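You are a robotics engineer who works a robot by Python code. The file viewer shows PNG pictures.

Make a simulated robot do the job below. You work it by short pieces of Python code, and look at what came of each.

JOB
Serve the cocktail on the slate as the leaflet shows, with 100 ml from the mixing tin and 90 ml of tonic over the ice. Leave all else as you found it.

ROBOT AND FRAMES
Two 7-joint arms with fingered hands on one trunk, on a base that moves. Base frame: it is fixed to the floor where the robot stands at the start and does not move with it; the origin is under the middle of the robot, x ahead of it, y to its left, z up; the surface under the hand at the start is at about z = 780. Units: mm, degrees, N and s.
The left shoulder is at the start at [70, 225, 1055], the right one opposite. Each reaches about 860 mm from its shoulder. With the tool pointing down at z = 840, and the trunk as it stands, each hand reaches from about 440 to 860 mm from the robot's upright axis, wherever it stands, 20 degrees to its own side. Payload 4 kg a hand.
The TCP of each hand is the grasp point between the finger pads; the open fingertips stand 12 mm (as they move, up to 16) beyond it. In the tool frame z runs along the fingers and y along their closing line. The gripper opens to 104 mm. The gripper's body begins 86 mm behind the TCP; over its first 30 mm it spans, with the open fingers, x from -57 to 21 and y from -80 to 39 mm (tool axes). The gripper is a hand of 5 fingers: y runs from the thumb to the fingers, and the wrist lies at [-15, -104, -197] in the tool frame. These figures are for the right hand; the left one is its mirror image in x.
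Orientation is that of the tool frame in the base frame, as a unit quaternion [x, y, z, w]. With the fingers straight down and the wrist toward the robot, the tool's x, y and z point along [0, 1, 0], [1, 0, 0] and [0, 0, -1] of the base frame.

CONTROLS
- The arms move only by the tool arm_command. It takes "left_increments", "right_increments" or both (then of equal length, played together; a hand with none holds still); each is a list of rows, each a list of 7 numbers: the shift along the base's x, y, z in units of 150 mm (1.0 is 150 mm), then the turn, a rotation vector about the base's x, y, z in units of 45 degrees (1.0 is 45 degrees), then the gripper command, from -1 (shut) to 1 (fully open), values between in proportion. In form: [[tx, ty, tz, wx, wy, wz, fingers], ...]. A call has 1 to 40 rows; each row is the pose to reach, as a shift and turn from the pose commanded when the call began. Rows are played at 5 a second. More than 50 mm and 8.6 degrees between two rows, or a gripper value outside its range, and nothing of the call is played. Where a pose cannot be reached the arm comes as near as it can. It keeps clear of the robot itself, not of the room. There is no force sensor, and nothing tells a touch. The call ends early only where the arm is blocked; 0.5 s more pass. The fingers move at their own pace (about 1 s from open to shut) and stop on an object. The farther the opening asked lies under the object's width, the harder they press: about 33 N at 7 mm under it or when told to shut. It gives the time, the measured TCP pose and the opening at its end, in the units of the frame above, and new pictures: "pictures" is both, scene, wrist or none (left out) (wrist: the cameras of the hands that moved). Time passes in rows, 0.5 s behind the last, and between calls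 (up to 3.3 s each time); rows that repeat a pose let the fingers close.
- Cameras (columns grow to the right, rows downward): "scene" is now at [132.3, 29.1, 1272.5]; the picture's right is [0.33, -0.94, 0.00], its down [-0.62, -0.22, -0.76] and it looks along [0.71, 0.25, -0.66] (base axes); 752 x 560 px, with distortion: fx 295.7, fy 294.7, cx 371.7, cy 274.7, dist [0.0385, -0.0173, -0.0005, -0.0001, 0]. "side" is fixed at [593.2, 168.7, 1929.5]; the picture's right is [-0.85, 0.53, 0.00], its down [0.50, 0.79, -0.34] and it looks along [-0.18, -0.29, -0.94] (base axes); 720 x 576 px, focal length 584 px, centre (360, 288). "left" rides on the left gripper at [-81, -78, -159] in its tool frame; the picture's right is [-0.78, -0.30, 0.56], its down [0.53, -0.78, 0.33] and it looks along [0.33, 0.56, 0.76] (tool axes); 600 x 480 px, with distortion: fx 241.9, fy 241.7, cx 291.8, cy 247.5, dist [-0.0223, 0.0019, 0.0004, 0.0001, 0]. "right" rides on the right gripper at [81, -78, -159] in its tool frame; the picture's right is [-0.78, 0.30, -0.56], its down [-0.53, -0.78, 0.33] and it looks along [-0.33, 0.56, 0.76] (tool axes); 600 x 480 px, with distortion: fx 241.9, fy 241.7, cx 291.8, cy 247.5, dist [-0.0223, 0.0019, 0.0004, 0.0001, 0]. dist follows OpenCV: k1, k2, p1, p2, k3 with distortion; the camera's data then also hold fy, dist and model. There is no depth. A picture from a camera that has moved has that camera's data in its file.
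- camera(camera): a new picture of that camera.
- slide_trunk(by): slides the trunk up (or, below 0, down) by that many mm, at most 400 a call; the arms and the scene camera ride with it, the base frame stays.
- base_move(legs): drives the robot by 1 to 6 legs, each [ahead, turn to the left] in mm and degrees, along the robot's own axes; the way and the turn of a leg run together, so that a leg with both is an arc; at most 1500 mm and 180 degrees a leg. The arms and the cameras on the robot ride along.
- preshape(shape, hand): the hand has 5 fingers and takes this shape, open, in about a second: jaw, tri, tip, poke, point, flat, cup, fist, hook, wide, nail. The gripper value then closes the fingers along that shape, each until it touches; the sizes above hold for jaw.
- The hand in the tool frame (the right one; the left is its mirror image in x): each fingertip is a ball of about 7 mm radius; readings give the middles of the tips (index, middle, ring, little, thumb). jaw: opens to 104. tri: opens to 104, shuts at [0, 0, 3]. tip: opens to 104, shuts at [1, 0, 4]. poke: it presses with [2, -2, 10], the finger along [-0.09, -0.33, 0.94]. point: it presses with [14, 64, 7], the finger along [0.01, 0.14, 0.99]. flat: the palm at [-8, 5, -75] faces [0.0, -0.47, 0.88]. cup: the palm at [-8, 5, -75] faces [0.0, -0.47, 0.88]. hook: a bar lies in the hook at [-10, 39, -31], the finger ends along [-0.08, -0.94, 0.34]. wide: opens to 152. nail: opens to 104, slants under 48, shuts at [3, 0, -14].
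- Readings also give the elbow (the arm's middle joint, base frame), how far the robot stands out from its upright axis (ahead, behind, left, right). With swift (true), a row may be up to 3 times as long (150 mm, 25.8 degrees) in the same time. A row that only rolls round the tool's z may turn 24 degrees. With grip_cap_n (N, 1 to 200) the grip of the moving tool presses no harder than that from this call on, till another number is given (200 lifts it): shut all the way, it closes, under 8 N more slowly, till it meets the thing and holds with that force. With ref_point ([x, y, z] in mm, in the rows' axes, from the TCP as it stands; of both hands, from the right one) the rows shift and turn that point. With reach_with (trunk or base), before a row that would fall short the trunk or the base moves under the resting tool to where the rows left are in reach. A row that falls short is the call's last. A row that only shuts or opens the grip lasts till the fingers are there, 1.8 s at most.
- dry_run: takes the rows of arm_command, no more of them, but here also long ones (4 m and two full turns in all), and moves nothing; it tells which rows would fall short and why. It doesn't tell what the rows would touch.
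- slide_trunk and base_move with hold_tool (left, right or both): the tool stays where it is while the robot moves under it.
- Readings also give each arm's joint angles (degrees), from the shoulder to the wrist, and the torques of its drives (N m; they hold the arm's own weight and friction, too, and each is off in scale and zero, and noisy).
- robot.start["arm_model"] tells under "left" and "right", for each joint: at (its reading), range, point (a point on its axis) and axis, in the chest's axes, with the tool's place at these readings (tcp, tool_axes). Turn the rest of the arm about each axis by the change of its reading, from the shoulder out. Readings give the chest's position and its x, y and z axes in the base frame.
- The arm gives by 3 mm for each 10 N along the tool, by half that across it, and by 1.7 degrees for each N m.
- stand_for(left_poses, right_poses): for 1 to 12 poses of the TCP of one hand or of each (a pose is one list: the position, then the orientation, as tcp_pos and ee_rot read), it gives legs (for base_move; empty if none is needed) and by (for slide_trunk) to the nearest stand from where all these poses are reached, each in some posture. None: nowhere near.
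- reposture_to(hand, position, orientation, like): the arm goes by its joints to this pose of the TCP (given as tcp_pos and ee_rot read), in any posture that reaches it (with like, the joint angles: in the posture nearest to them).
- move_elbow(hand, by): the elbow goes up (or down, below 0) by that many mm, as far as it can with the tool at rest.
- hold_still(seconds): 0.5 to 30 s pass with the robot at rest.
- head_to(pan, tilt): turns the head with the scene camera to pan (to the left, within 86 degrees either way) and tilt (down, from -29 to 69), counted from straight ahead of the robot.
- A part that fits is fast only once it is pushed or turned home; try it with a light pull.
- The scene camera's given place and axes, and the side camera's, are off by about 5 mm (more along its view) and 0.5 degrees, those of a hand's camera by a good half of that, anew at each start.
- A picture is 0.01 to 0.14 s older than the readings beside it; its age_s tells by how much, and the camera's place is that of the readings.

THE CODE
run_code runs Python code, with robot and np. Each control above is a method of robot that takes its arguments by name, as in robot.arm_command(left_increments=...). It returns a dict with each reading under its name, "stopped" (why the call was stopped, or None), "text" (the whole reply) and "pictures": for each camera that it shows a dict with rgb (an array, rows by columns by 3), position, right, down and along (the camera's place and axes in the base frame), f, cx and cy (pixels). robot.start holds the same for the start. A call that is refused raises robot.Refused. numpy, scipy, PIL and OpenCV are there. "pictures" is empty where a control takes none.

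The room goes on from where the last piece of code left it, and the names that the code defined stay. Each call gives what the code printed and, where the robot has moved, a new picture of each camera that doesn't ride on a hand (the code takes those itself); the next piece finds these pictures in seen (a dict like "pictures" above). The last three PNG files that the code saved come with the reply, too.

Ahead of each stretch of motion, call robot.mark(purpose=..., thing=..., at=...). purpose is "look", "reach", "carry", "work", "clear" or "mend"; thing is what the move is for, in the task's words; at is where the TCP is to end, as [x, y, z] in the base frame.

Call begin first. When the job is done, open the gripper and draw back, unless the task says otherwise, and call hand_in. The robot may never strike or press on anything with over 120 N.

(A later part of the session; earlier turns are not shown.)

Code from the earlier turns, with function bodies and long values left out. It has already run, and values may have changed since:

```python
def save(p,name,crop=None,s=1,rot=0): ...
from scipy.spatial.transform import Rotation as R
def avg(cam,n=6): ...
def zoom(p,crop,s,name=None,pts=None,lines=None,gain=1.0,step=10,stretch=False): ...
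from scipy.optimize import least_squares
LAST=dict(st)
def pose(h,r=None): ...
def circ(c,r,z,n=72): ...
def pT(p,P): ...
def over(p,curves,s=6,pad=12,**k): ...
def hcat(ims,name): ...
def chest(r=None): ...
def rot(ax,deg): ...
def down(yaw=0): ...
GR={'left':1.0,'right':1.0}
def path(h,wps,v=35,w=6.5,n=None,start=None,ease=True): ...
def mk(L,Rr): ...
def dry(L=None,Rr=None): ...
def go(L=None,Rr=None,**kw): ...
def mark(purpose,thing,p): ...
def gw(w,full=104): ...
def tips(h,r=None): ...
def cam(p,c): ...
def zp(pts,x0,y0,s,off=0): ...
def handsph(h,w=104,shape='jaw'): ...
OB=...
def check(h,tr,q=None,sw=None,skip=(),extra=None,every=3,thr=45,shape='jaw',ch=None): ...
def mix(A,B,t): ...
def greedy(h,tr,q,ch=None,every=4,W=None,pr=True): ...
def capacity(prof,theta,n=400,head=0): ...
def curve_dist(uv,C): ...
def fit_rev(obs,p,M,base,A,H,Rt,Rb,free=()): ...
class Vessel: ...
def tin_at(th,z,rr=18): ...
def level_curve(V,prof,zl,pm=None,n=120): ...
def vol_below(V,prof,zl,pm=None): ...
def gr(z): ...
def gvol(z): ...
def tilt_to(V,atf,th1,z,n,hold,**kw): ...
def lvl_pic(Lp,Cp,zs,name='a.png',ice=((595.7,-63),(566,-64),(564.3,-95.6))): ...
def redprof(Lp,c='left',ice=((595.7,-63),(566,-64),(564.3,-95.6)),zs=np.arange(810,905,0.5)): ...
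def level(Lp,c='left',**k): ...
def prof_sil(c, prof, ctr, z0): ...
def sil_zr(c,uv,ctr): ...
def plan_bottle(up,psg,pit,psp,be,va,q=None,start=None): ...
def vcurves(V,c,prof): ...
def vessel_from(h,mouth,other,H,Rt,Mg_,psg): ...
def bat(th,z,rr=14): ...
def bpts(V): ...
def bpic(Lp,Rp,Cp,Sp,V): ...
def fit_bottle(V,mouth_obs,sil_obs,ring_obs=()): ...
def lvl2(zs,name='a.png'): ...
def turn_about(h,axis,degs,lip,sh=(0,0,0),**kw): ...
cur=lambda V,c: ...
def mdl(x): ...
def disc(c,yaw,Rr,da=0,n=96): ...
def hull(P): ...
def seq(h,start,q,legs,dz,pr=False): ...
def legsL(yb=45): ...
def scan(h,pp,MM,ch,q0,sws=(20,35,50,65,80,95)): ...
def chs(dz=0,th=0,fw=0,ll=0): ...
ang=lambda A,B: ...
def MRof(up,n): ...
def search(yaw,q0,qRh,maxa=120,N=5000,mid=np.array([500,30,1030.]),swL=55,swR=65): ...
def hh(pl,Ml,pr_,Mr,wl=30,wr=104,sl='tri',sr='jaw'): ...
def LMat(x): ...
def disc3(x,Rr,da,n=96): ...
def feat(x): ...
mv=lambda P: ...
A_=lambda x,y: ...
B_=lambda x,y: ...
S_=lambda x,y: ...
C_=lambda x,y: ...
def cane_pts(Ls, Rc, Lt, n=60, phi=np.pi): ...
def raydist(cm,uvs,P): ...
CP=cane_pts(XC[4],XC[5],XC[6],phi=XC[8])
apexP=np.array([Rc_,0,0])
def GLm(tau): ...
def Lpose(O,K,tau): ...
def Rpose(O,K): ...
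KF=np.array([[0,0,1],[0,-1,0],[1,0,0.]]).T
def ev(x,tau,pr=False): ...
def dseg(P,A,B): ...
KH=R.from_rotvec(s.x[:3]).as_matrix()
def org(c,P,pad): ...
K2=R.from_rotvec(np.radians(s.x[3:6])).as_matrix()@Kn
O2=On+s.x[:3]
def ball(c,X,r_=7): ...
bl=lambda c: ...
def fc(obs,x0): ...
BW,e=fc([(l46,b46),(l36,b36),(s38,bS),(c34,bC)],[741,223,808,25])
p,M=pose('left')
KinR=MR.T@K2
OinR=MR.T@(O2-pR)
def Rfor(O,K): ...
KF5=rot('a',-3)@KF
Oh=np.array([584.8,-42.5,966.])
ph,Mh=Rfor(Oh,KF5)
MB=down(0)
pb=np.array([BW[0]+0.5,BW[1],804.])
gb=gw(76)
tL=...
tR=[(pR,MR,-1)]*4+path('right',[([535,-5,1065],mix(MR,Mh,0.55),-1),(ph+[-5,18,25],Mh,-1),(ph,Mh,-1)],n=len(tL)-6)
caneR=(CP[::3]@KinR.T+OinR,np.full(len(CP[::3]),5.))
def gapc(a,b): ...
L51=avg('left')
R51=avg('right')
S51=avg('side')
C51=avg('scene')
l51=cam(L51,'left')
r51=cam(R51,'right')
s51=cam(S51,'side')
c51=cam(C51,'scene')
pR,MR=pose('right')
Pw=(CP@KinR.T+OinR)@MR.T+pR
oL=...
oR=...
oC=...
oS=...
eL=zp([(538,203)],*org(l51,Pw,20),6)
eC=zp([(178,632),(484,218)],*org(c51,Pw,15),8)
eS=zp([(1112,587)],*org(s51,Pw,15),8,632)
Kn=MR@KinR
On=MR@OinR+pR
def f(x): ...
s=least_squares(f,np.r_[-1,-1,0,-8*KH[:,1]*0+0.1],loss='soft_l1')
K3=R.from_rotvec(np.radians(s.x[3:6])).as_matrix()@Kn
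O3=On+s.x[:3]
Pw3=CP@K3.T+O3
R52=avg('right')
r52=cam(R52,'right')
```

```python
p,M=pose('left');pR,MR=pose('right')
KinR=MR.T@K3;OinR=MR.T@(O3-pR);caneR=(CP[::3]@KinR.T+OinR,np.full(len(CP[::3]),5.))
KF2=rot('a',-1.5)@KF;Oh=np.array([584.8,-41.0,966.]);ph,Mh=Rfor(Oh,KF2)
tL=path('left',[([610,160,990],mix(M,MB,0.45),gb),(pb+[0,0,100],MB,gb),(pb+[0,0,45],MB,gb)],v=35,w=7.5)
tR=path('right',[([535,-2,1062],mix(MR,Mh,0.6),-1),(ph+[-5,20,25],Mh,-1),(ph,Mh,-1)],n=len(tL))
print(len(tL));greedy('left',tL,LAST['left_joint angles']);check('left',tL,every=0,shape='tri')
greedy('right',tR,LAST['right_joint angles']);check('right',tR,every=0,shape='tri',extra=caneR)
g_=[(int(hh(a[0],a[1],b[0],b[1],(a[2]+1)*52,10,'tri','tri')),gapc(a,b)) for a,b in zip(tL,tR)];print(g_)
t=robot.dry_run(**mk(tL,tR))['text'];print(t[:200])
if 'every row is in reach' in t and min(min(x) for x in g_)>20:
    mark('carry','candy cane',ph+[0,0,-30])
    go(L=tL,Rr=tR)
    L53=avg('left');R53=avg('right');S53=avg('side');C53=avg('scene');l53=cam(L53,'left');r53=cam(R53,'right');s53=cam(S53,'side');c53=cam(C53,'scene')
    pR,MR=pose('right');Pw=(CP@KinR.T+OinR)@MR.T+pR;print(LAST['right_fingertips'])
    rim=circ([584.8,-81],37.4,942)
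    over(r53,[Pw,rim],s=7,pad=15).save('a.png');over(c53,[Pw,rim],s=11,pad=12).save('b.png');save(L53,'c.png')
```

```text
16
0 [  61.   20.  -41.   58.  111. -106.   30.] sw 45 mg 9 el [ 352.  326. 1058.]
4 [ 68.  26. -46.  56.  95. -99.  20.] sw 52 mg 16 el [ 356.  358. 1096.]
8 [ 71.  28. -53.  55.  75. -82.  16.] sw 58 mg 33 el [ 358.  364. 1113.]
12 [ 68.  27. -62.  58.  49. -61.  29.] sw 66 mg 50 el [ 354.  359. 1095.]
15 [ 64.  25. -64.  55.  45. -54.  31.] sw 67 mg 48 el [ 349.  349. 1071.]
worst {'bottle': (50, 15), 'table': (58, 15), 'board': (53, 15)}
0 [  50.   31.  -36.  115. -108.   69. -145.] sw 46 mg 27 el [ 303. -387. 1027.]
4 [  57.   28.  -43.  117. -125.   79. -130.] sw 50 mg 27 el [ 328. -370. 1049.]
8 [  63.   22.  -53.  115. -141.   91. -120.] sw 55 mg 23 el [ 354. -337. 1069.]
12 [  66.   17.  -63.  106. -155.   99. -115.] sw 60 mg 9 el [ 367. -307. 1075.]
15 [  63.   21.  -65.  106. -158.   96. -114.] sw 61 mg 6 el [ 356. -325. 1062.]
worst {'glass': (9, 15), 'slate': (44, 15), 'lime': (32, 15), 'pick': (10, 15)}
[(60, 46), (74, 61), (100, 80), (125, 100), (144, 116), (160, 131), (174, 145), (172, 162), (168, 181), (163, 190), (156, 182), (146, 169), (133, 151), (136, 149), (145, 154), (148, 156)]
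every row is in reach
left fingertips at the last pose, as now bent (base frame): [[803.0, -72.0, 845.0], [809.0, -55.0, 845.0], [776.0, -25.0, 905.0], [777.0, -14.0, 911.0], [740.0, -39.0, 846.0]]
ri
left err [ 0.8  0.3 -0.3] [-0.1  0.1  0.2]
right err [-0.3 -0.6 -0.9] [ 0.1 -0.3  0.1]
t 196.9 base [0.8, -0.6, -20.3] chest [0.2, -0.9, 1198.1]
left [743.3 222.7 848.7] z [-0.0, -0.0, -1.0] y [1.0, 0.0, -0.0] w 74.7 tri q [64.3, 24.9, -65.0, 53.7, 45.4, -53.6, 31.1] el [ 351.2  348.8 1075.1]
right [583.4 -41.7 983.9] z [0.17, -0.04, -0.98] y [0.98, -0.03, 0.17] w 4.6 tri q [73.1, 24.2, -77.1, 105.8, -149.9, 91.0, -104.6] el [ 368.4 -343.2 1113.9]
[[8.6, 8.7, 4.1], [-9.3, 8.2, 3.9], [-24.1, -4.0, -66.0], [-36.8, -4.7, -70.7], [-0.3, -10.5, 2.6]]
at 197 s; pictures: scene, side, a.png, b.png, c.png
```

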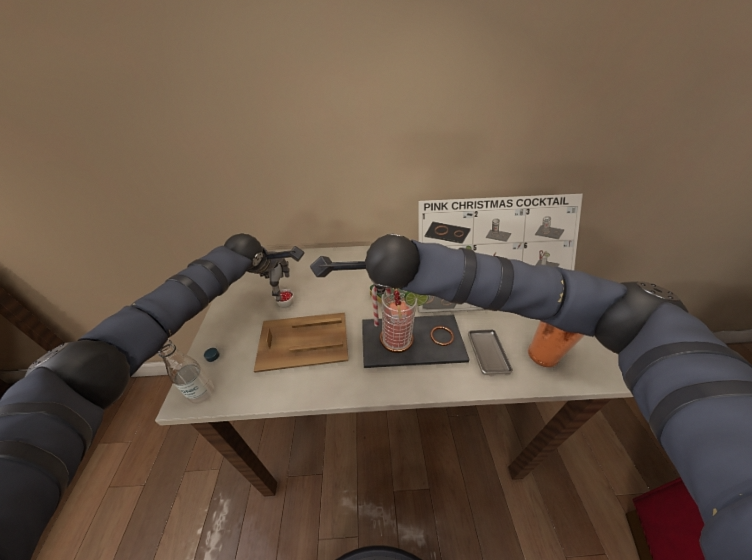

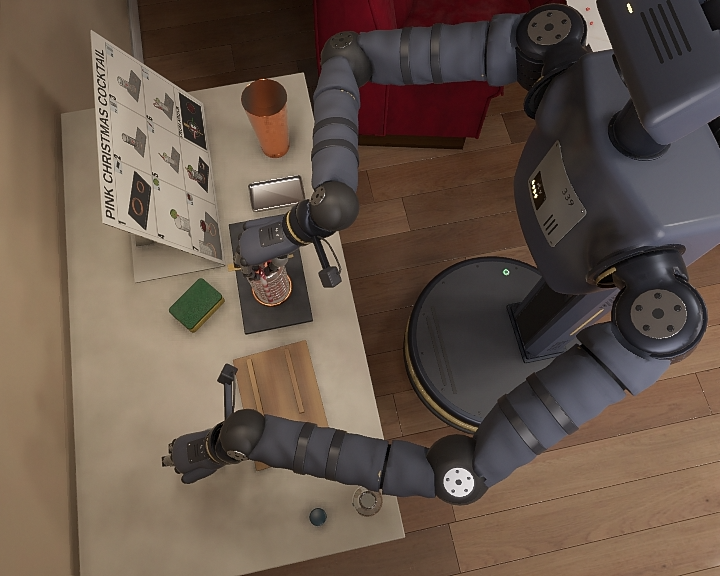

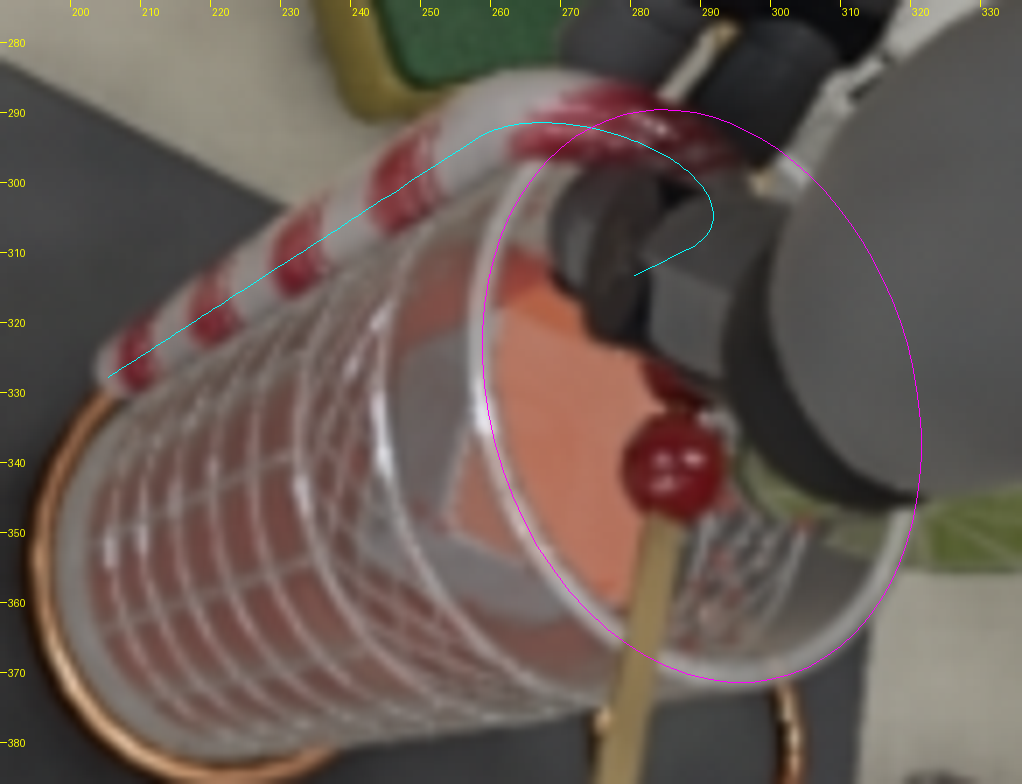

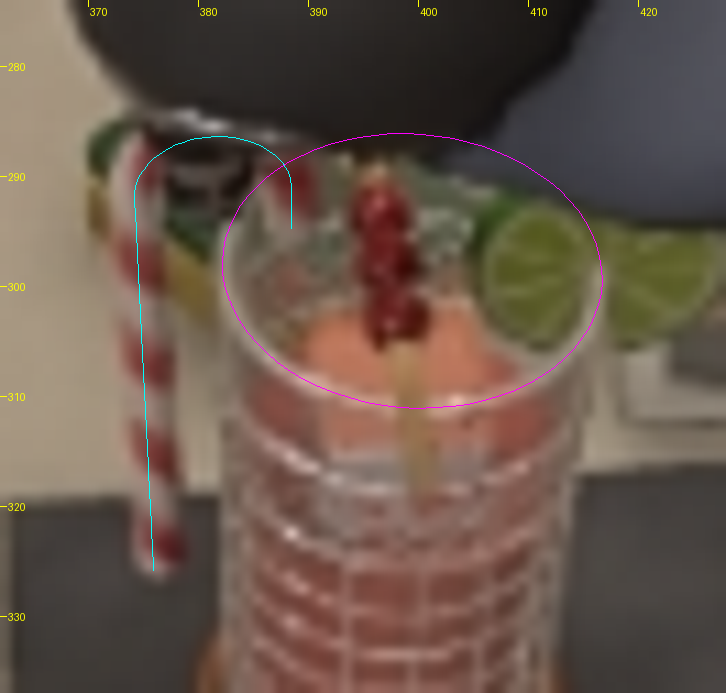

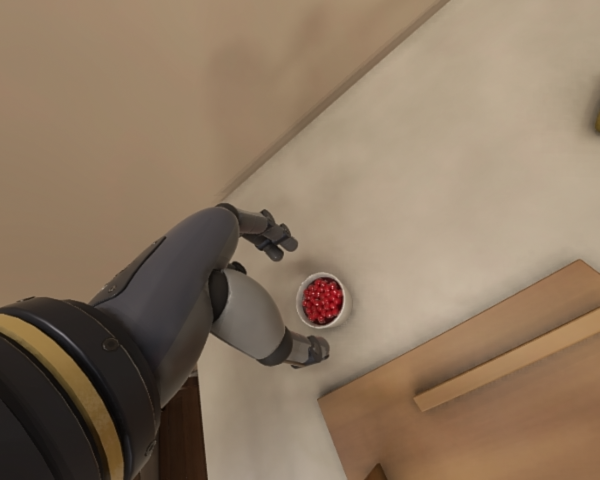

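```python
KF4=rot('a',-4.5)@KF;apx=np.array([584.8,-41.3,951.5]);Of=apx-KF4@apexP;pf,Mf=Rfor(Of,KF4)
tr=path('right',[(pf,Mf,-1)],v=9)
print(Of,len(tr));greedy('right',tr,LAST['right_joint angles'])
Pf=CP@KF4.T+Of;print('stem foot',Pf[0],'tip',Pf[-1],'pick gap',(OB['pick'](Pf)-5).min(),'foot gap',np.hypot(*(Pf[0,:2]-[584.8,-81]))-5-(gr(Pf[0,2])+2.6))
go(Rr=tr)
R54=avg('right');C54=avg('scene');r54=cam(R54,'right');c54=cam(C54,'scene')
pR,MR=pose('right');Pw=(CP@KinR.T+OinR)@MR.T+pR;print(LAST['right_fingertips'],tips('right')[[0,1,4]],(OinR+KinR@apexP)@MR.T+pR)
over(r54,[Pw,rim],s=7,pad=15).save('a.png');over(c54,[Pw,rim],s=11,pad=12).save('b.png')
```

```text
[584.8 -42.5 936.3] 6
0 [  73.   24.  -77.  106. -150.   91. -105.] sw 74 mg 14 el [ 367. -343. 1112.]
4 [  72.   23.  -80.  104. -153.   91. -104.] sw 75 mg 11 el [ 368. -336. 1104.]
5 [  72.   23.  -80.  104. -153.   91. -104.] sw 75 mg 11 el [ 368. -335. 1103.]
stem foot [584.8 -36.5 819.8] tip [584.8 -58.6 926.2] pick gap 7.223882233122609 foot gap 4.1976435397323755
right err [-0.7  1.2  0.5] [-0.2  0.  -0.2]
t 198.4 base [0.8, -0.6, -20.3] chest [0.2, -0.8, 1198.1]
left [743.4 223.  849.1] z [-0.0, -0.0, -1.0] y [1.0, 0.0, -0.0] w 74.7 tri q [64.3, 25.0, -65.0, 53.8, 45.5, -53.7, 31.1] el [ 350.3  348.5 1074.9]
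right [583.  -40.4 955.6] z [0.17, -0.09, -0.98] y [0.98, -0.03, 0.17] w 4.7 tri q [71.9, 22.6, -80.5, 103.7, -152.7, 91.1, -104.1] el [ 368.2 -332.2 1105.9]
[[8.6, 8.7, 4.1], [-9.3, 8.2, 3.9], [-24.1, -4.0, -66.0], [-36.8, -4.7, -70.7], [-0.3, -10.5, 2.6]] [[592.6 -32.5 952.3]
 [591.3 -50.3 954. ]
 [573.  -40.7 951.3]] [584.1 -40.1 952. ]
at 198 s; pictures: scene, side, a.png, b.png
```

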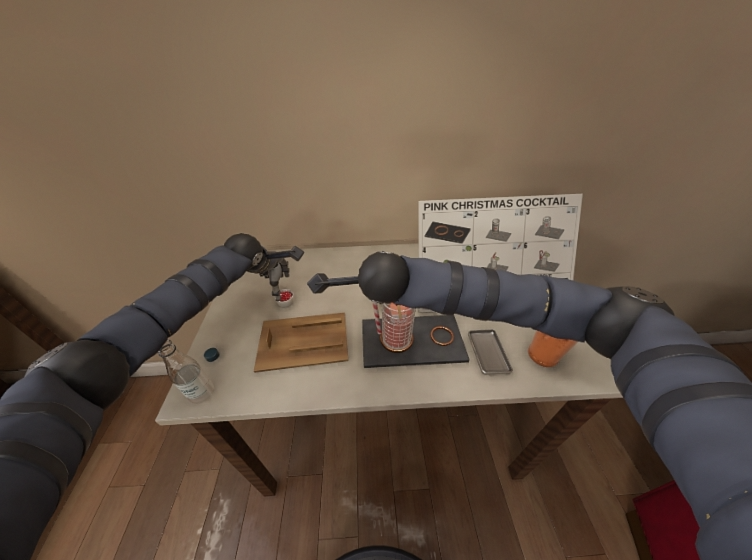

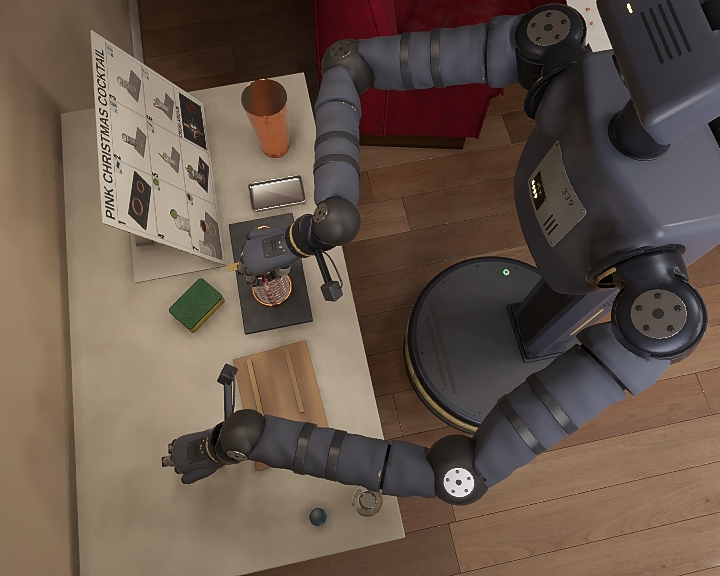

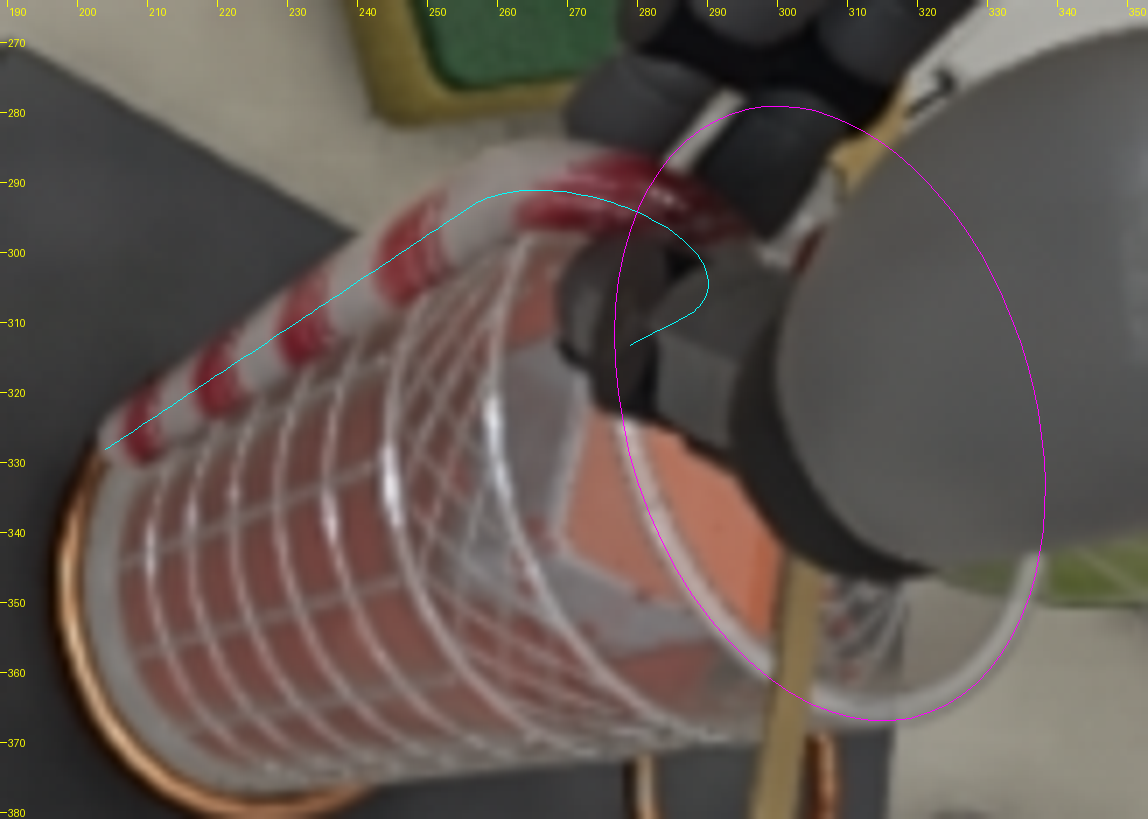

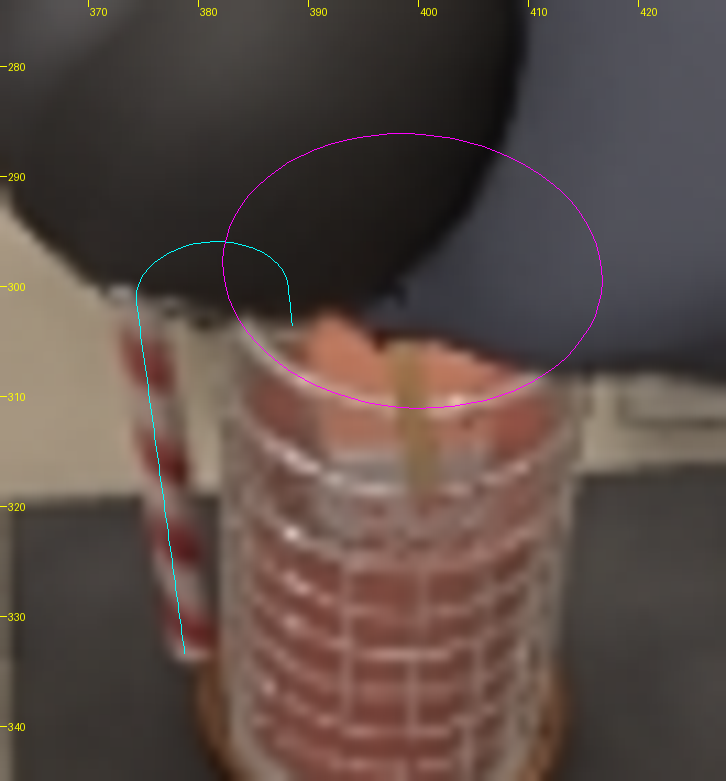

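```python
pR,MR=pose('right');p1=pR+[0.4,-0.8,-1.8];go_=gw(19)
go(Rr=[(p1,MR,-1),(p1,MR,go_)])
R55=avg('right',3);C55=avg('scene',3)
mark('clear','candy cane',p1+[0,0,45])
go(Rr=[(p1+[0,0,5],MR,go_),(p1+[0,2,22],MR,gw(26)),(p1+[0,4,45],MR,gw(34))])
R56=avg('right');C56=avg('scene');S56=avg('side');r56=cam(R56,'right');c56=cam(C56,'scene')
hcat([zoom(R55,(190,265,345,385),5),zoom(R56,(170,255,345,385),5)],'a.png');hcat([zoom(C55,(362,270,432,355),8),zoom(C56,(362,270,432,355),8)],'b.png')
```

```text
right err [0.3 1.3 1.8] [ 0.1 -0.1  0. ]
t 200.1 base [0.9, -0.6, -20.3] chest [-0.1, -0.7, 1198.1]
left [743.2 223.  849.2] z [-0.0, -0.0, -1.0] y [1.0, 0.0, -0.0] w 74.7 tri q [64.3, 25.0, -65.0, 53.8, 45.5, -53.7, 31.1] el [ 350.3  348.5 1074.9]
right [583.6 -40.  955.6] z [0.17, -0.09, -0.98] y [0.98, -0.03, 0.17] w 20.1 tri q [71.9, 22.7, -80.5, 103.6, -152.7, 91.0, -104.1] el [ 367.6 -329.3 1103.6]
right err [-1.3 -2.2 -2.1] [0.2 0.  0. ]
t 201.5 base [0.8, -0.6, -20.3] chest [1.2, -0.3, 1195.3]
left [743.2 223.2 849.1] z [-0.0, -0.0, -1.0] y [1.0, 0.0, -0.0] w 74.7 tri q [64.5, 25.1, -64.9, 54.1, 45.5, -54.1, 31.2] el [ 350.8  350.3 1070.2]
right [582.1 -39.5 996.7] z [0.17, -0.09, -0.98] y [0.99, -0.03, 0.17] w 31.9 tri q [77.5, 22.3, -79.4, 104.7, -147.0, 93.9, -104.6] el [ 376.1 -330.8 1133.1]
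at 201 s; pictures: scene, side, a.png, b.png
```

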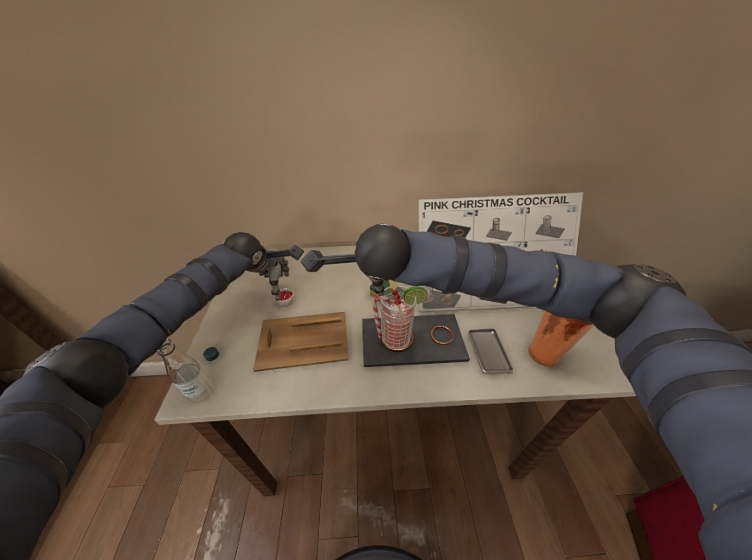

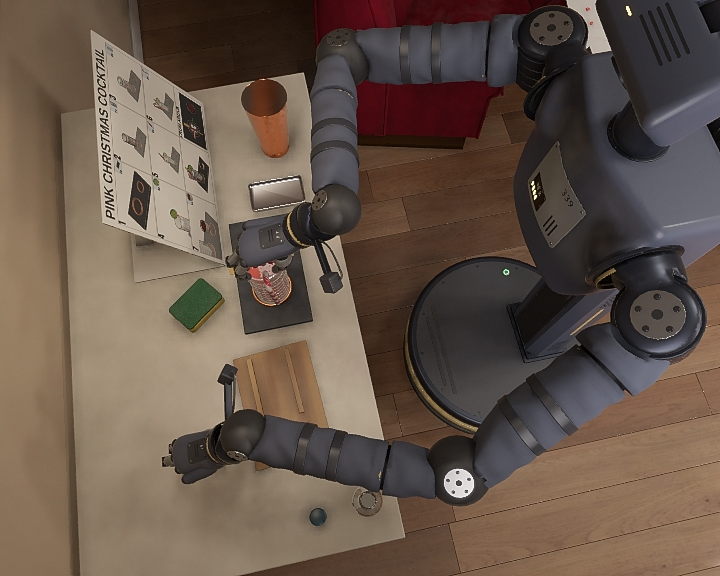

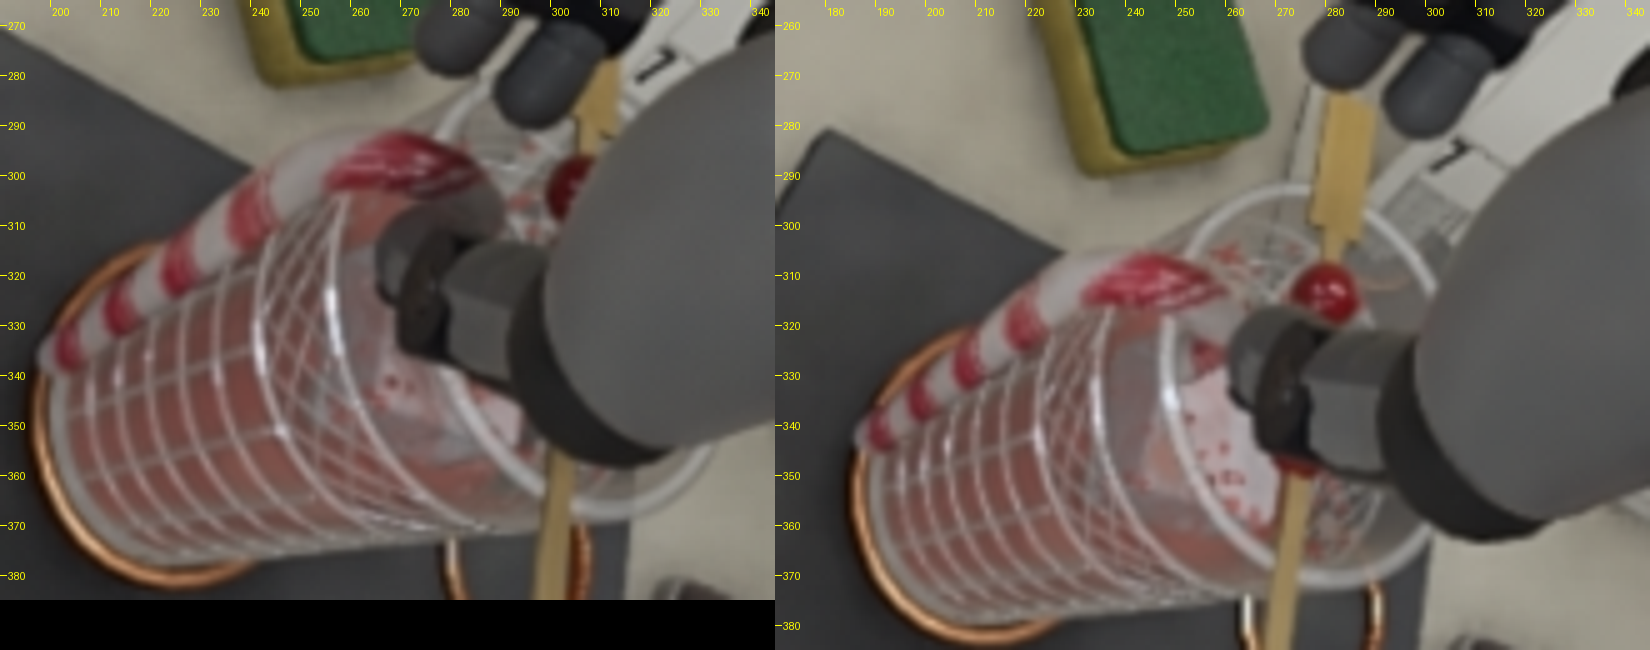

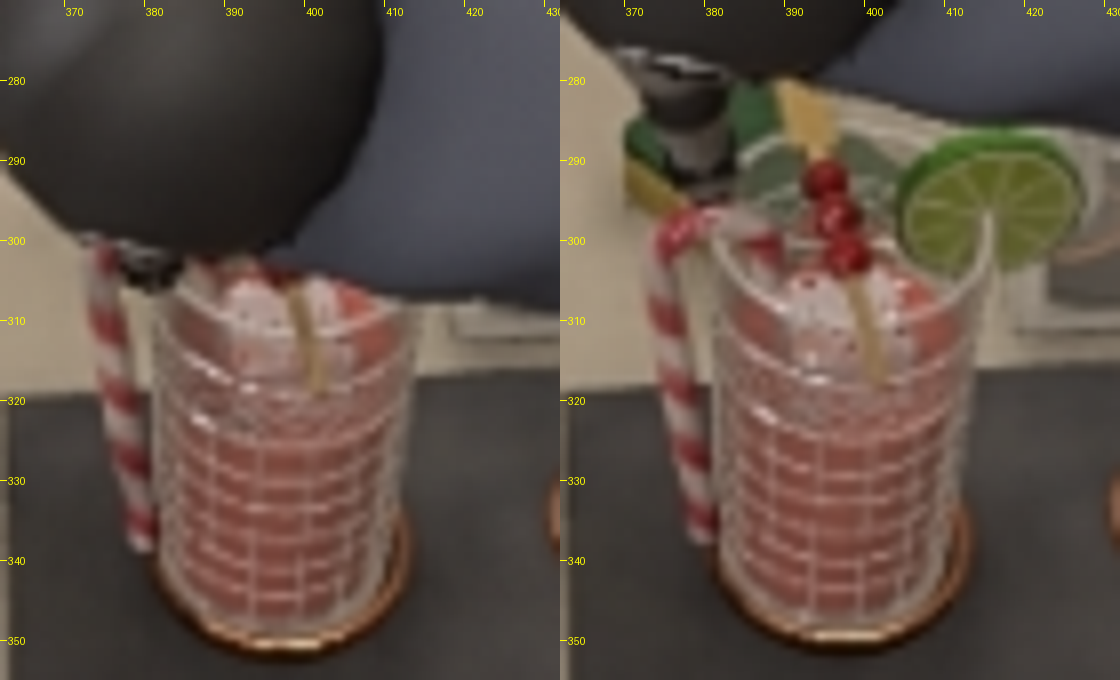

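```python
R57=avg('right',8);C57=avg('scene',8);S57=avg('side',8);r57=cam(R57,'right');c57=cam(C57,'scene');s57=cam(S57,'side')
pk=np.array([[524,-76,944],[644,-76,944]]);cvs=[rim,pk,circ([584.8,-81],35.5,797),disc([584.8,-118.3,942.3],0,25.5,-3.5)]
zoom(R57,(175,270,330,420),7,'a.png',lines=[pT(r57,c) for c in cvs]);zoom(C57,(362,270,436,356),12,'b.png',lines=[pT(c57,c) for c in cvs]);zoom(S57,(215,215,315,320),9,'c.png',lines=[pT(s57,c) for c in cvs])
```

```text
at 201 s; pictures: a.png, b.png, c.png
```

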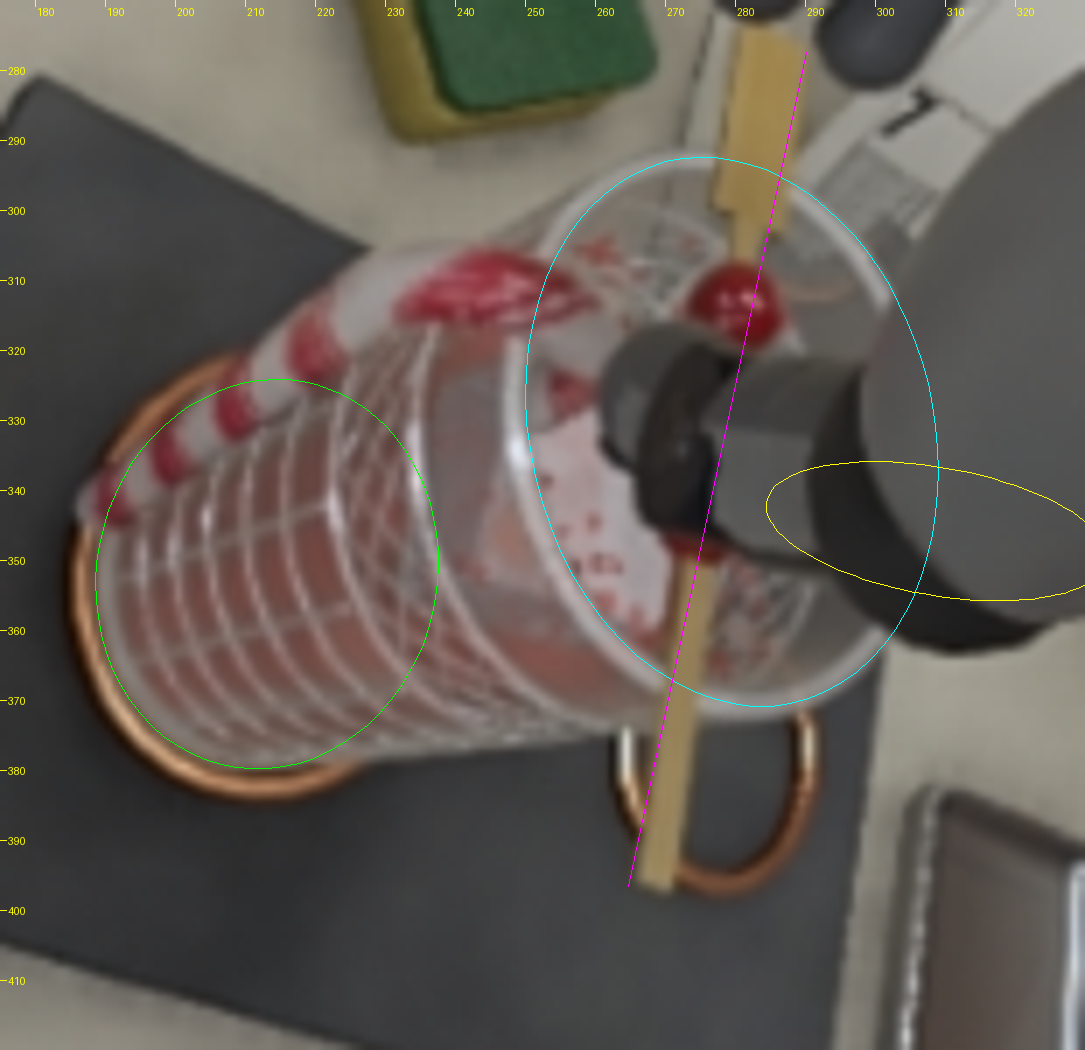

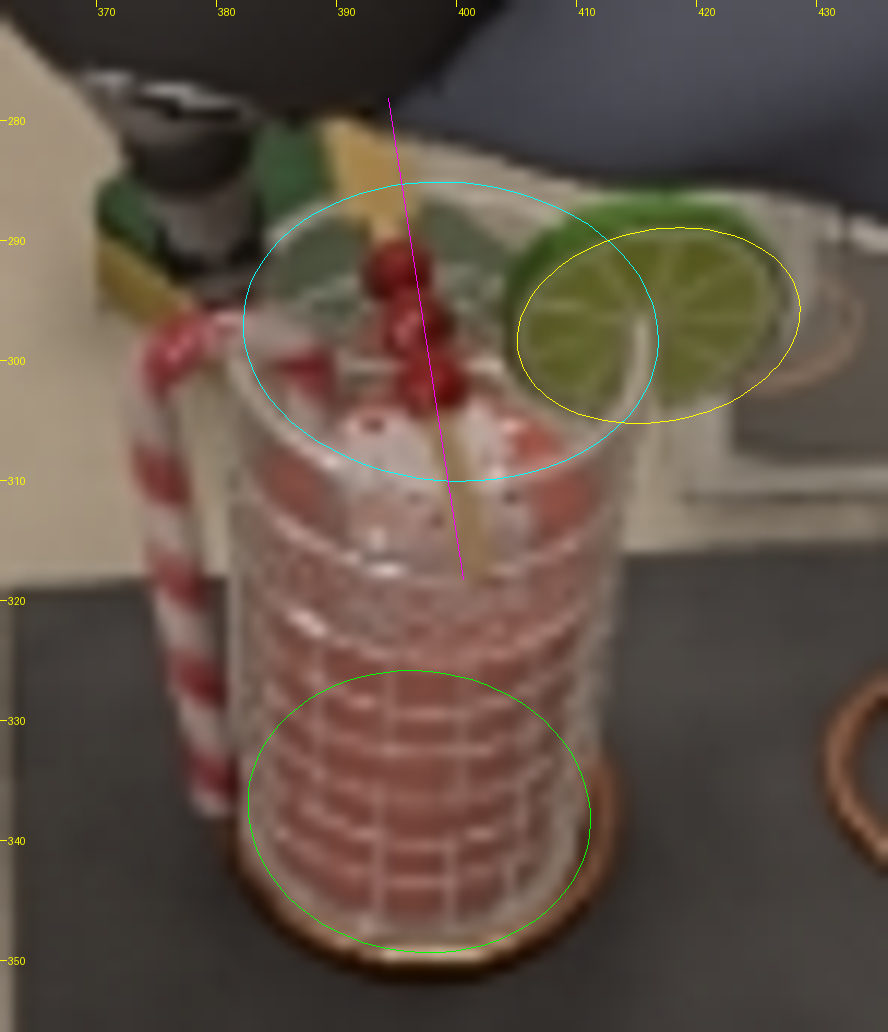

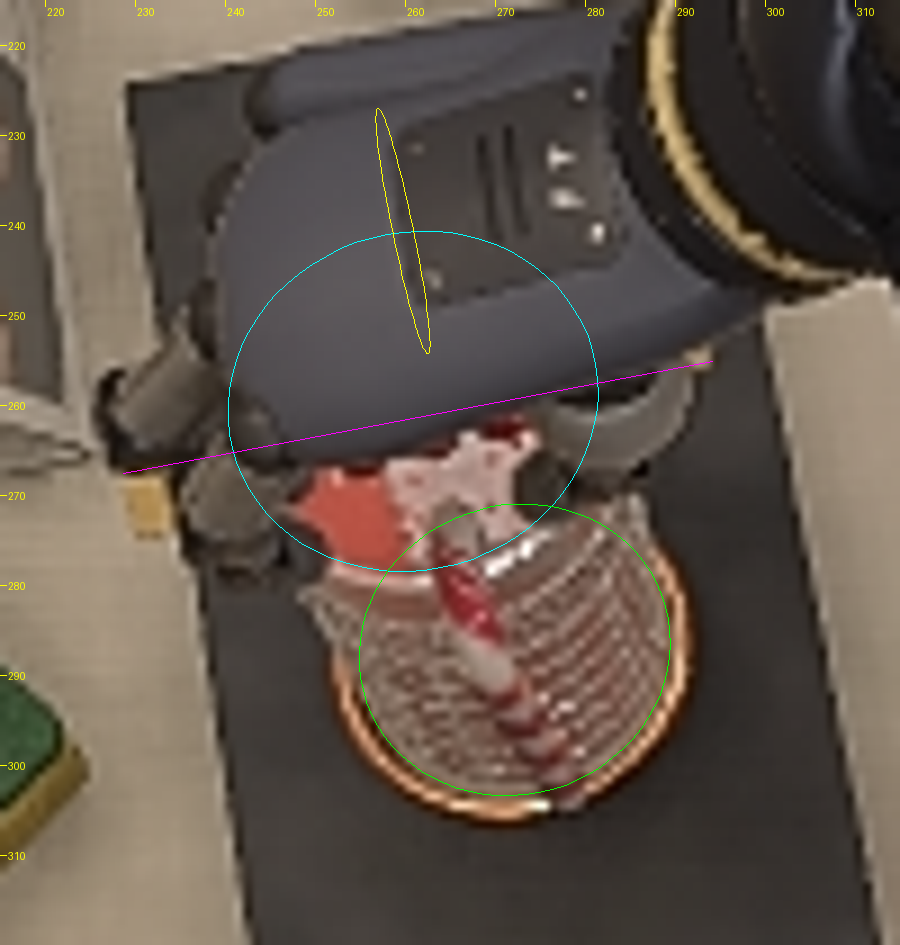

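```python
L57=avg('left',6);l57=cam(L57,'left')
over(l57,[circ(BW[:2],BW[3],BW[2]),circ(BW[:2],20.7,779)],s=12,pad=10,stretch=True).save('a.png')
_h=handsph
def handsph(h,w=104,shape='jaw'):
    P,r_=_h(h,w,shape);E=np.array([[-28,26,-78],[-45,20,-82],[-25,-5,-60],[-36,-6,-66],[-42,18,-55]],float)
    if h=='left':E[:,0]*=-1
    return np.vstack([P,E]),np.r_[r_,[13,13,8,8,10]]
OB['cane']=lambda P:dseg(P,[584,-28,940],[580,-38,815])-6
for yaw in(0,15,30):
  for tilt in (0,8):
    Mx=rot('a',tilt)@down(yaw);P,r_=handsph('left',50,'tri')
    print(yaw,tilt,[(dz,{k:int((OB[k](P@Mx.T+[586,-195.5,814+dz])-r_).min()) for k in('lime','glass','pick','leaf')}) for dz in(0,30,70,120)])
```

```text
0 0 [(0, {'lime': 2, 'glass': 21, 'pick': 55, 'leaf': 56}), (30, {'lime': -1, 'glass': 20, 'pick': 57, 'leaf': 71}), (70, {'lime': 8, 'glass': 23, 'pick': 58, 'leaf': 90}), (120, {'lime': 20, 'glass': 42, 'pick': 66, 'leaf': 115})]
0 8 [(0, {'lime': 16, 'glass': 31, 'pick': 73, 'leaf': 56}), (30, {'lime': 13, 'glass': 31, 'pick': 67, 'leaf': 70}), (70, {'lime': 11, 'glass': 30, 'pick': 65, 'leaf': 90}), (120, {'lime': 27, 'glass': 50, 'pick': 75, 'leaf': 115})]
15 0 [(0, {'lime': 4, 'glass': 15, 'pick': 64, 'leaf': 55}), (30, {'lime': -4, 'glass': 14, 'pick': 53, 'leaf': 70}), (70, {'lime': -3, 'glass': 17, 'pick': 54, 'leaf': 90}), (120, {'lime': 13, 'glass': 38, 'pick': 63, 'leaf': 115})]
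15 8 [(0, {'lime': 18, 'glass': 26, 'pick': 72, 'leaf': 56}), (30, {'lime': 3, 'glass': 25, 'pick': 63, 'leaf': 70}), (70, {'lime': 1, 'glass': 24, 'pick': 61, 'leaf': 90}), (120, {'lime': 22, 'glass': 47, 'pick': 72, 'leaf': 115})]
30 0 [(0, {'lime': 7, 'glass': 14, 'pick': 65, 'leaf': 57}), (30, {'lime': -6, 'glass': 14, 'pick': 52, 'leaf': 72}), (70, {'lime': -6, 'glass': 16, 'pick': 53, 'leaf': 92}), (120, {'lime': 12, 'glass': 37, 'pick': 62, 'leaf': 116})]
30 8 [(0, {'lime': 17, 'glass': 25, 'pick': 72, 'leaf': 58}), (30, {'lime': 2, 'glass': 24, 'pick': 63, 'leaf': 73}), (70, {'lime': 0, 'glass': 23, 'pick': 60, 'leaf': 92}), (120, {'lime': 21, 'glass': 44, 'pick': 71, 'leaf': 117})]
at 201 s; pictures: a.png
```

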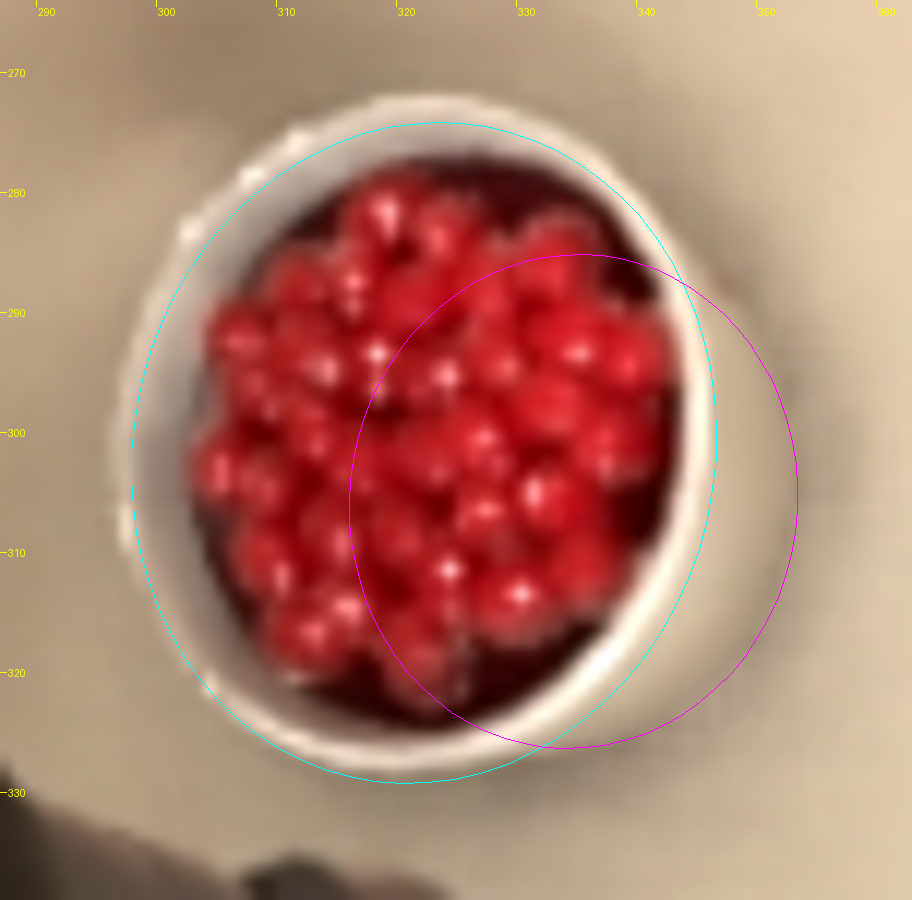

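```python
for yaw in(-15,-5,5):
  for tilt in (12,15):
    Mx=rot('a',tilt)@down(yaw);P,r_=handsph('left',50,'tri')
    print(yaw,tilt,[(dz,{k:int((OB[k](P@Mx.T+[586,-195.5,814+dz])-r_).min()) for k in('lime','glass')}) for dz in(0,15,30,50,70,120)])
c0,C0_=chest()
TH=-33;Mring=rot('a',14)@down(-5);Mb0=rot('z',15)@Mring
BWc=np.array([743.2,222.6]);tmb=np.array([0,-0.5,3.3]);pb=np.r_[BWc,800.6]-Mb0@tmb
tL=path('left',[(pb+[0,0,16],Mb0,gw(70)),(pb,Mb0,gw(68))],v=14,w=5)
q,mm=greedy('left',tL,LAST['left_joint angles']);print(len(tL),mm);check('left',tL,every=0,shape='tri')
Mpre=rot('z',-TH)@Mring;ppre=rot('z',-TH)@np.array([582,-212,1018.])
t2=path('left',[(pb+[0,0,45],Mb0,-1),(ppre+[45,30,-45],mix(Mb0,Mpre,.7),-1),(ppre,Mpre,-1)],v=28,w=4,start=(pb,Mb0))
q,mm=greedy('left',t2,q);print(len(t2),mm,ppre)
chT=(rot('z',TH)@c0,rot('z',TH)@C0_)
t3=path('left',[([584,-208,900],Mring,-1),([586,-195.5,840],Mring,-1),([586,-195.5,814],Mring,-1)],start=(rot('z',TH)@ppre,Mring))
q0_=q.copy();q,mm=greedy('left',t3,q,chT);print(len(t3),mm);check('left',t3,q=q0_,every=0,shape='tri',ch=chT)
pR,MR=pose('right');pRk=np.array([410,-250,1030.])
tR=path('right',[([530,-75,1030],mix(MR,down(10),.4),0.3),(pRk,down(10),1)],v=35)
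q,mm=greedy('right',tR,LAST['right_joint angles']);print(len(tR),mm);check('right',tR,every=0,shape='tri')
print('hands',hh(np.array([586,-195.5,814]),Mring,rot('z',TH)@pRk,rot('z',TH)@down(10),50,104,'tri','tri'),hh(rot('z',TH)@ppre,Mring,rot('z',TH)@pRk,rot('z',TH)@down(10),50,104,'tri','tri'))
print({k:v for k,v in LAST.items() if 'stand' in k or 'out' in k})
```

```text
-15 12 [(0, {'lime': 18, 'glass': 38}), (15, {'lime': 20, 'glass': 40}), (30, {'lime': 20, 'glass': 44}), (50, {'lime': 21, 'glass': 43}), (70, {'lime': 23, 'glass': 43}), (120, {'lime': 40, 'glass': 60})]
-15 15 [(0, {'lime': 24, 'glass': 45}), (15, {'lime': 25, 'glass': 47}), (30, {'lime': 25, 'glass': 46}), (50, {'lime': 25, 'glass': 46}), (70, {'lime': 27, 'glass': 45}), (120, {'lime': 42, 'glass': 63})]
-5 12 [(0, {'lime': 23, 'glass': 38}), (15, {'lime': 20, 'glass': 38}), (30, {'lime': 20, 'glass': 37}), (50, {'lime': 21, 'glass': 37}), (70, {'lime': 18, 'glass': 36}), (120, {'lime': 34, 'glass': 56})]
-5 15 [(0, {'lime': 28, 'glass': 41}), (15, {'lime': 26, 'glass': 40}), (30, {'lime': 25, 'glass': 40}), (50, {'lime': 23, 'glass': 40}), (70, {'lime': 20, 'glass': 39}), (120, {'lime': 37, 'glass': 59})]
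5 12 [(0, {'lime': 23, 'glass': 33}), (15, {'lime': 18, 'glass': 32}), (30, {'lime': 14, 'glass': 32}), (50, {'lime': 14, 'glass': 32}), (70, {'lime': 10, 'glass': 31}), (120, {'lime': 29, 'glass': 53})]
5 15 [(0, {'lime': 28, 'glass': 36}), (15, {'lime': 21, 'glass': 35}), (30, {'lime': 18, 'glass': 35}), (50, {'lime': 16, 'glass': 34}), (70, {'lime': 12, 'glass': 34}), (120, {'lime': 32, 'glass': 56})]
0 [ 65.  25. -65.  54.  45. -55.  32.] sw 68 mg 48 el [ 352.  348. 1071.]
4 [ 66.  15. -72.  43.  31. -61.  44.] sw 71 mg 38 el [ 370.  290. 1070.]
6 [ 66.  14. -72.  41.  31. -60.  44.] sw 71 mg 37 el [ 369.  285. 1066.]
7 36.82314135410047
worst {'table': (10, 6), 'board': (15, 6)}
0 [ 66.  14. -72.  42.  31. -61.  44.] sw 71 mg 37 el [ 370.  288. 1068.]
4 [ 71.  20. -70.  59.  32. -78.  49.] sw 70 mg 37 el [ 372.  320. 1097.]
8 [  73.   22.  -69.   80.   33. -101.   63.] sw 69 mg 14 el [ 372.  334. 1112.]
12 [  76.   20.  -66.   88.   35. -116.   71.] sw 67 mg -1 el [ 380.  319. 1125.]
13 -0.9962374177625719 [ 603.6  139.2 1018. ]
0 [  75.   20.  -67.   88.   35. -115.   71.] sw 67 mg 0 el [ 492.   62. 1121.]
4 [  64.   21.  -73.   85.   27. -103.   77.] sw 69 mg 12 el [ 476.   82. 1061.]
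7 [ 58.  22. -76.  81.  24. -96.  79.] sw 69 mg 19 el [ 465.   89. 1035.]
8 -0.4105385482334185
worst {'tin': (49, 7), 'glass': (39, 5), 'table': (21, 7), 'slate': (1, 7), 'lime': (24, 5), 'pick': (36, 7)}
0 [  78.   23.  -79.  106. -146.   95. -105.] sw 77 mg 18 el [ 376. -338. 1133.]
4 [  77.   41.  -71.  128. -132.   96. -108.] sw 76 mg 16 el [ 327. -428. 1144.]
8 [  72.   72.  -63.  141. -118.   81. -121.] sw 81 mg 3 el [ 189. -533. 1168.]
10 [  71.   79.  -62.  142. -114.   76. -126.] sw 83 mg 2 el [ 151. -545. 1178.]
11 2.1145489172616294
worst {'glass': (46, 0), 'lime': (56, 0), 'pick': (47, 0), 'cane': (50, 0)}
hands 252.0 243.0
{"right joints allow a turn about the tool's z of": [290.0, -60.0], 'stands out': [816.0, 270.0, 426.0, 396.0]}
at 201 s; pictures: none, as the robot has not moved
```

```python
for TH,yaw in((-20,-12),(-25,-12),(-22,-8)):
    Mring=rot('a',14)@down(yaw);Mpre=rot('z',-TH)@Mring;Mb0=rot('z',-yaw)@Mring;pb=np.r_[BWc,800.6]-Mb0@tmb
    tL=path('left',[(pb+[0,0,16],Mb0,gw(70)),(pb,Mb0,gw(68))],v=14,w=5);q,m1=greedy('left',tL,LAST['left_joint angles'],pr=False)
    ppre=rot('z',-TH)@np.array([600,-205,1014.])
    t2=path('left',[(pb+[0,0,45],Mb0,-1),(ppre+[40,90,-30],mix(Mb0,Mpre,.7),-1),(ppre,Mpre,-1)],v=28,w=4,start=(pb,Mb0));q,m2=greedy('left',t2,q,pr=False);qa=q.round(0)
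    chT=(rot('z',TH)@c0,rot('z',TH)@C0_)
    t3=path('left',[([590,-205,900],Mring,-1),([586,-195.5,840],Mring,-1),([586,-195.5,814],Mring,-1)],start=(rot('z',TH)@ppre,Mring))
    q0_=q.copy();q,m3=greedy('left',t3,q,chT,pr=False);print(TH,yaw,ppre.round(0),[round(m) for m in(m1,m2,m3)],qa,q.round(0));check('left',t3,q=q0_,every=0,shape='tri',ch=chT);check('left',t2,every=0,shape='tri',extra=(np.array([[0,0,10.]]),np.array([28.])))
    pRk=np.array([480,-270,1040.])
    print('hands',hh(np.array([586,-195.5,814]),Mring,rot('z',TH)@pRk,rot('z',TH)@down(10),50,104,'tri','tri'),hh(rot('z',TH)@ppre,Mring,rot('z',TH)@pRk,rot('z',TH)@down(10),50,104,'tri','tri'),rot('z',TH)@pRk)
tR=path('right',[([555,-85,1030],mix(MR,down(10),.4),0.3),(pRk,down(10),1)],v=35)
q,mm=greedy('right',tR,LAST['right_joint angles']);print(len(tR),mm);check('right',tR,every=0,shape='tri')
P,r_=handsph('right',104,'tri');print([int((OB['tin'](P@(rot('z',t)@down(10)).T+rot('z',t)@pRk)-r_).min()) for t in(0,-10,-15,-20,-25)])
```

```text
-20 -12 [ 634.   13. 1014.] [39, 13, 13] [  80.    4.  -70.   72.   37. -102.   59.] [ 63.   5. -80.  68.  26. -86.  68.]
worst {'glass': (44, 5), 'table': (21, 7), 'slate': (1, 7), 'lime': (23, 5), 'tray': (59, 7), 'pick': (48, 7)}
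worst {'table': (-8, 0), 'board': (20, 0), 'cane': (57, 14)}
hands 134.0 126.0 [ 358.7 -417.9 1040. ]
-25 -12 [ 630.   68. 1014.] [39, 10, 10] [  78.   12.  -69.   79.   37. -105.   61.] [ 61.  12. -79.  74.  26. -88.  70.]
worst {'glass': (44, 5), 'table': (21, 7), 'slate': (1, 7), 'lime': (23, 5), 'tray': (59, 7), 'pick': (43, 7)}
worst {'table': (-8, 0), 'board': (20, 0)}
hands 179.0 175.0 [ 320.9 -447.6 1040. ]
-22 -8 [ 633.   35. 1014.] [40, 9, 10] [  79.    6.  -70.   74.   35. -106.   63.] [ 62.   7. -80.  69.  24. -89.  72.]
worst {'tin': (54, 7), 'glass': (41, 5), 'table': (21, 7), 'slate': (1, 7), 'lime': (24, 5), 'pick': (48, 7)}
worst {'table': (-8, 0), 'board': (19, 0)}
hands 150.0 145.0 [ 343.9 -430.2 1040. ]
0 [  78.   24.  -79.  106. -146.   94. -105.] sw 77 mg 18 el [ 375. -339. 1133.]
4 [  78.   46.  -70.  122. -129.   89. -117.] sw 77 mg 22 el [ 310. -449. 1151.]
8 [  74.   71.  -63.  127. -113.   76. -134.] sw 80 mg 17 el [ 191. -532. 1171.]
9 [  74.   73.  -63.  127. -112.   75. -136.] sw 80 mg 17 el [ 184. -535. 1172.]
10 16.68136929908647
worst {'glass': (46, 0), 'lime': (56, 0), 'pick': (46, 0), 'cane': (50, 0)}
[132, 85, 85, 100, 128]
at 201 s; pictures: none, as the robot has not moved
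```

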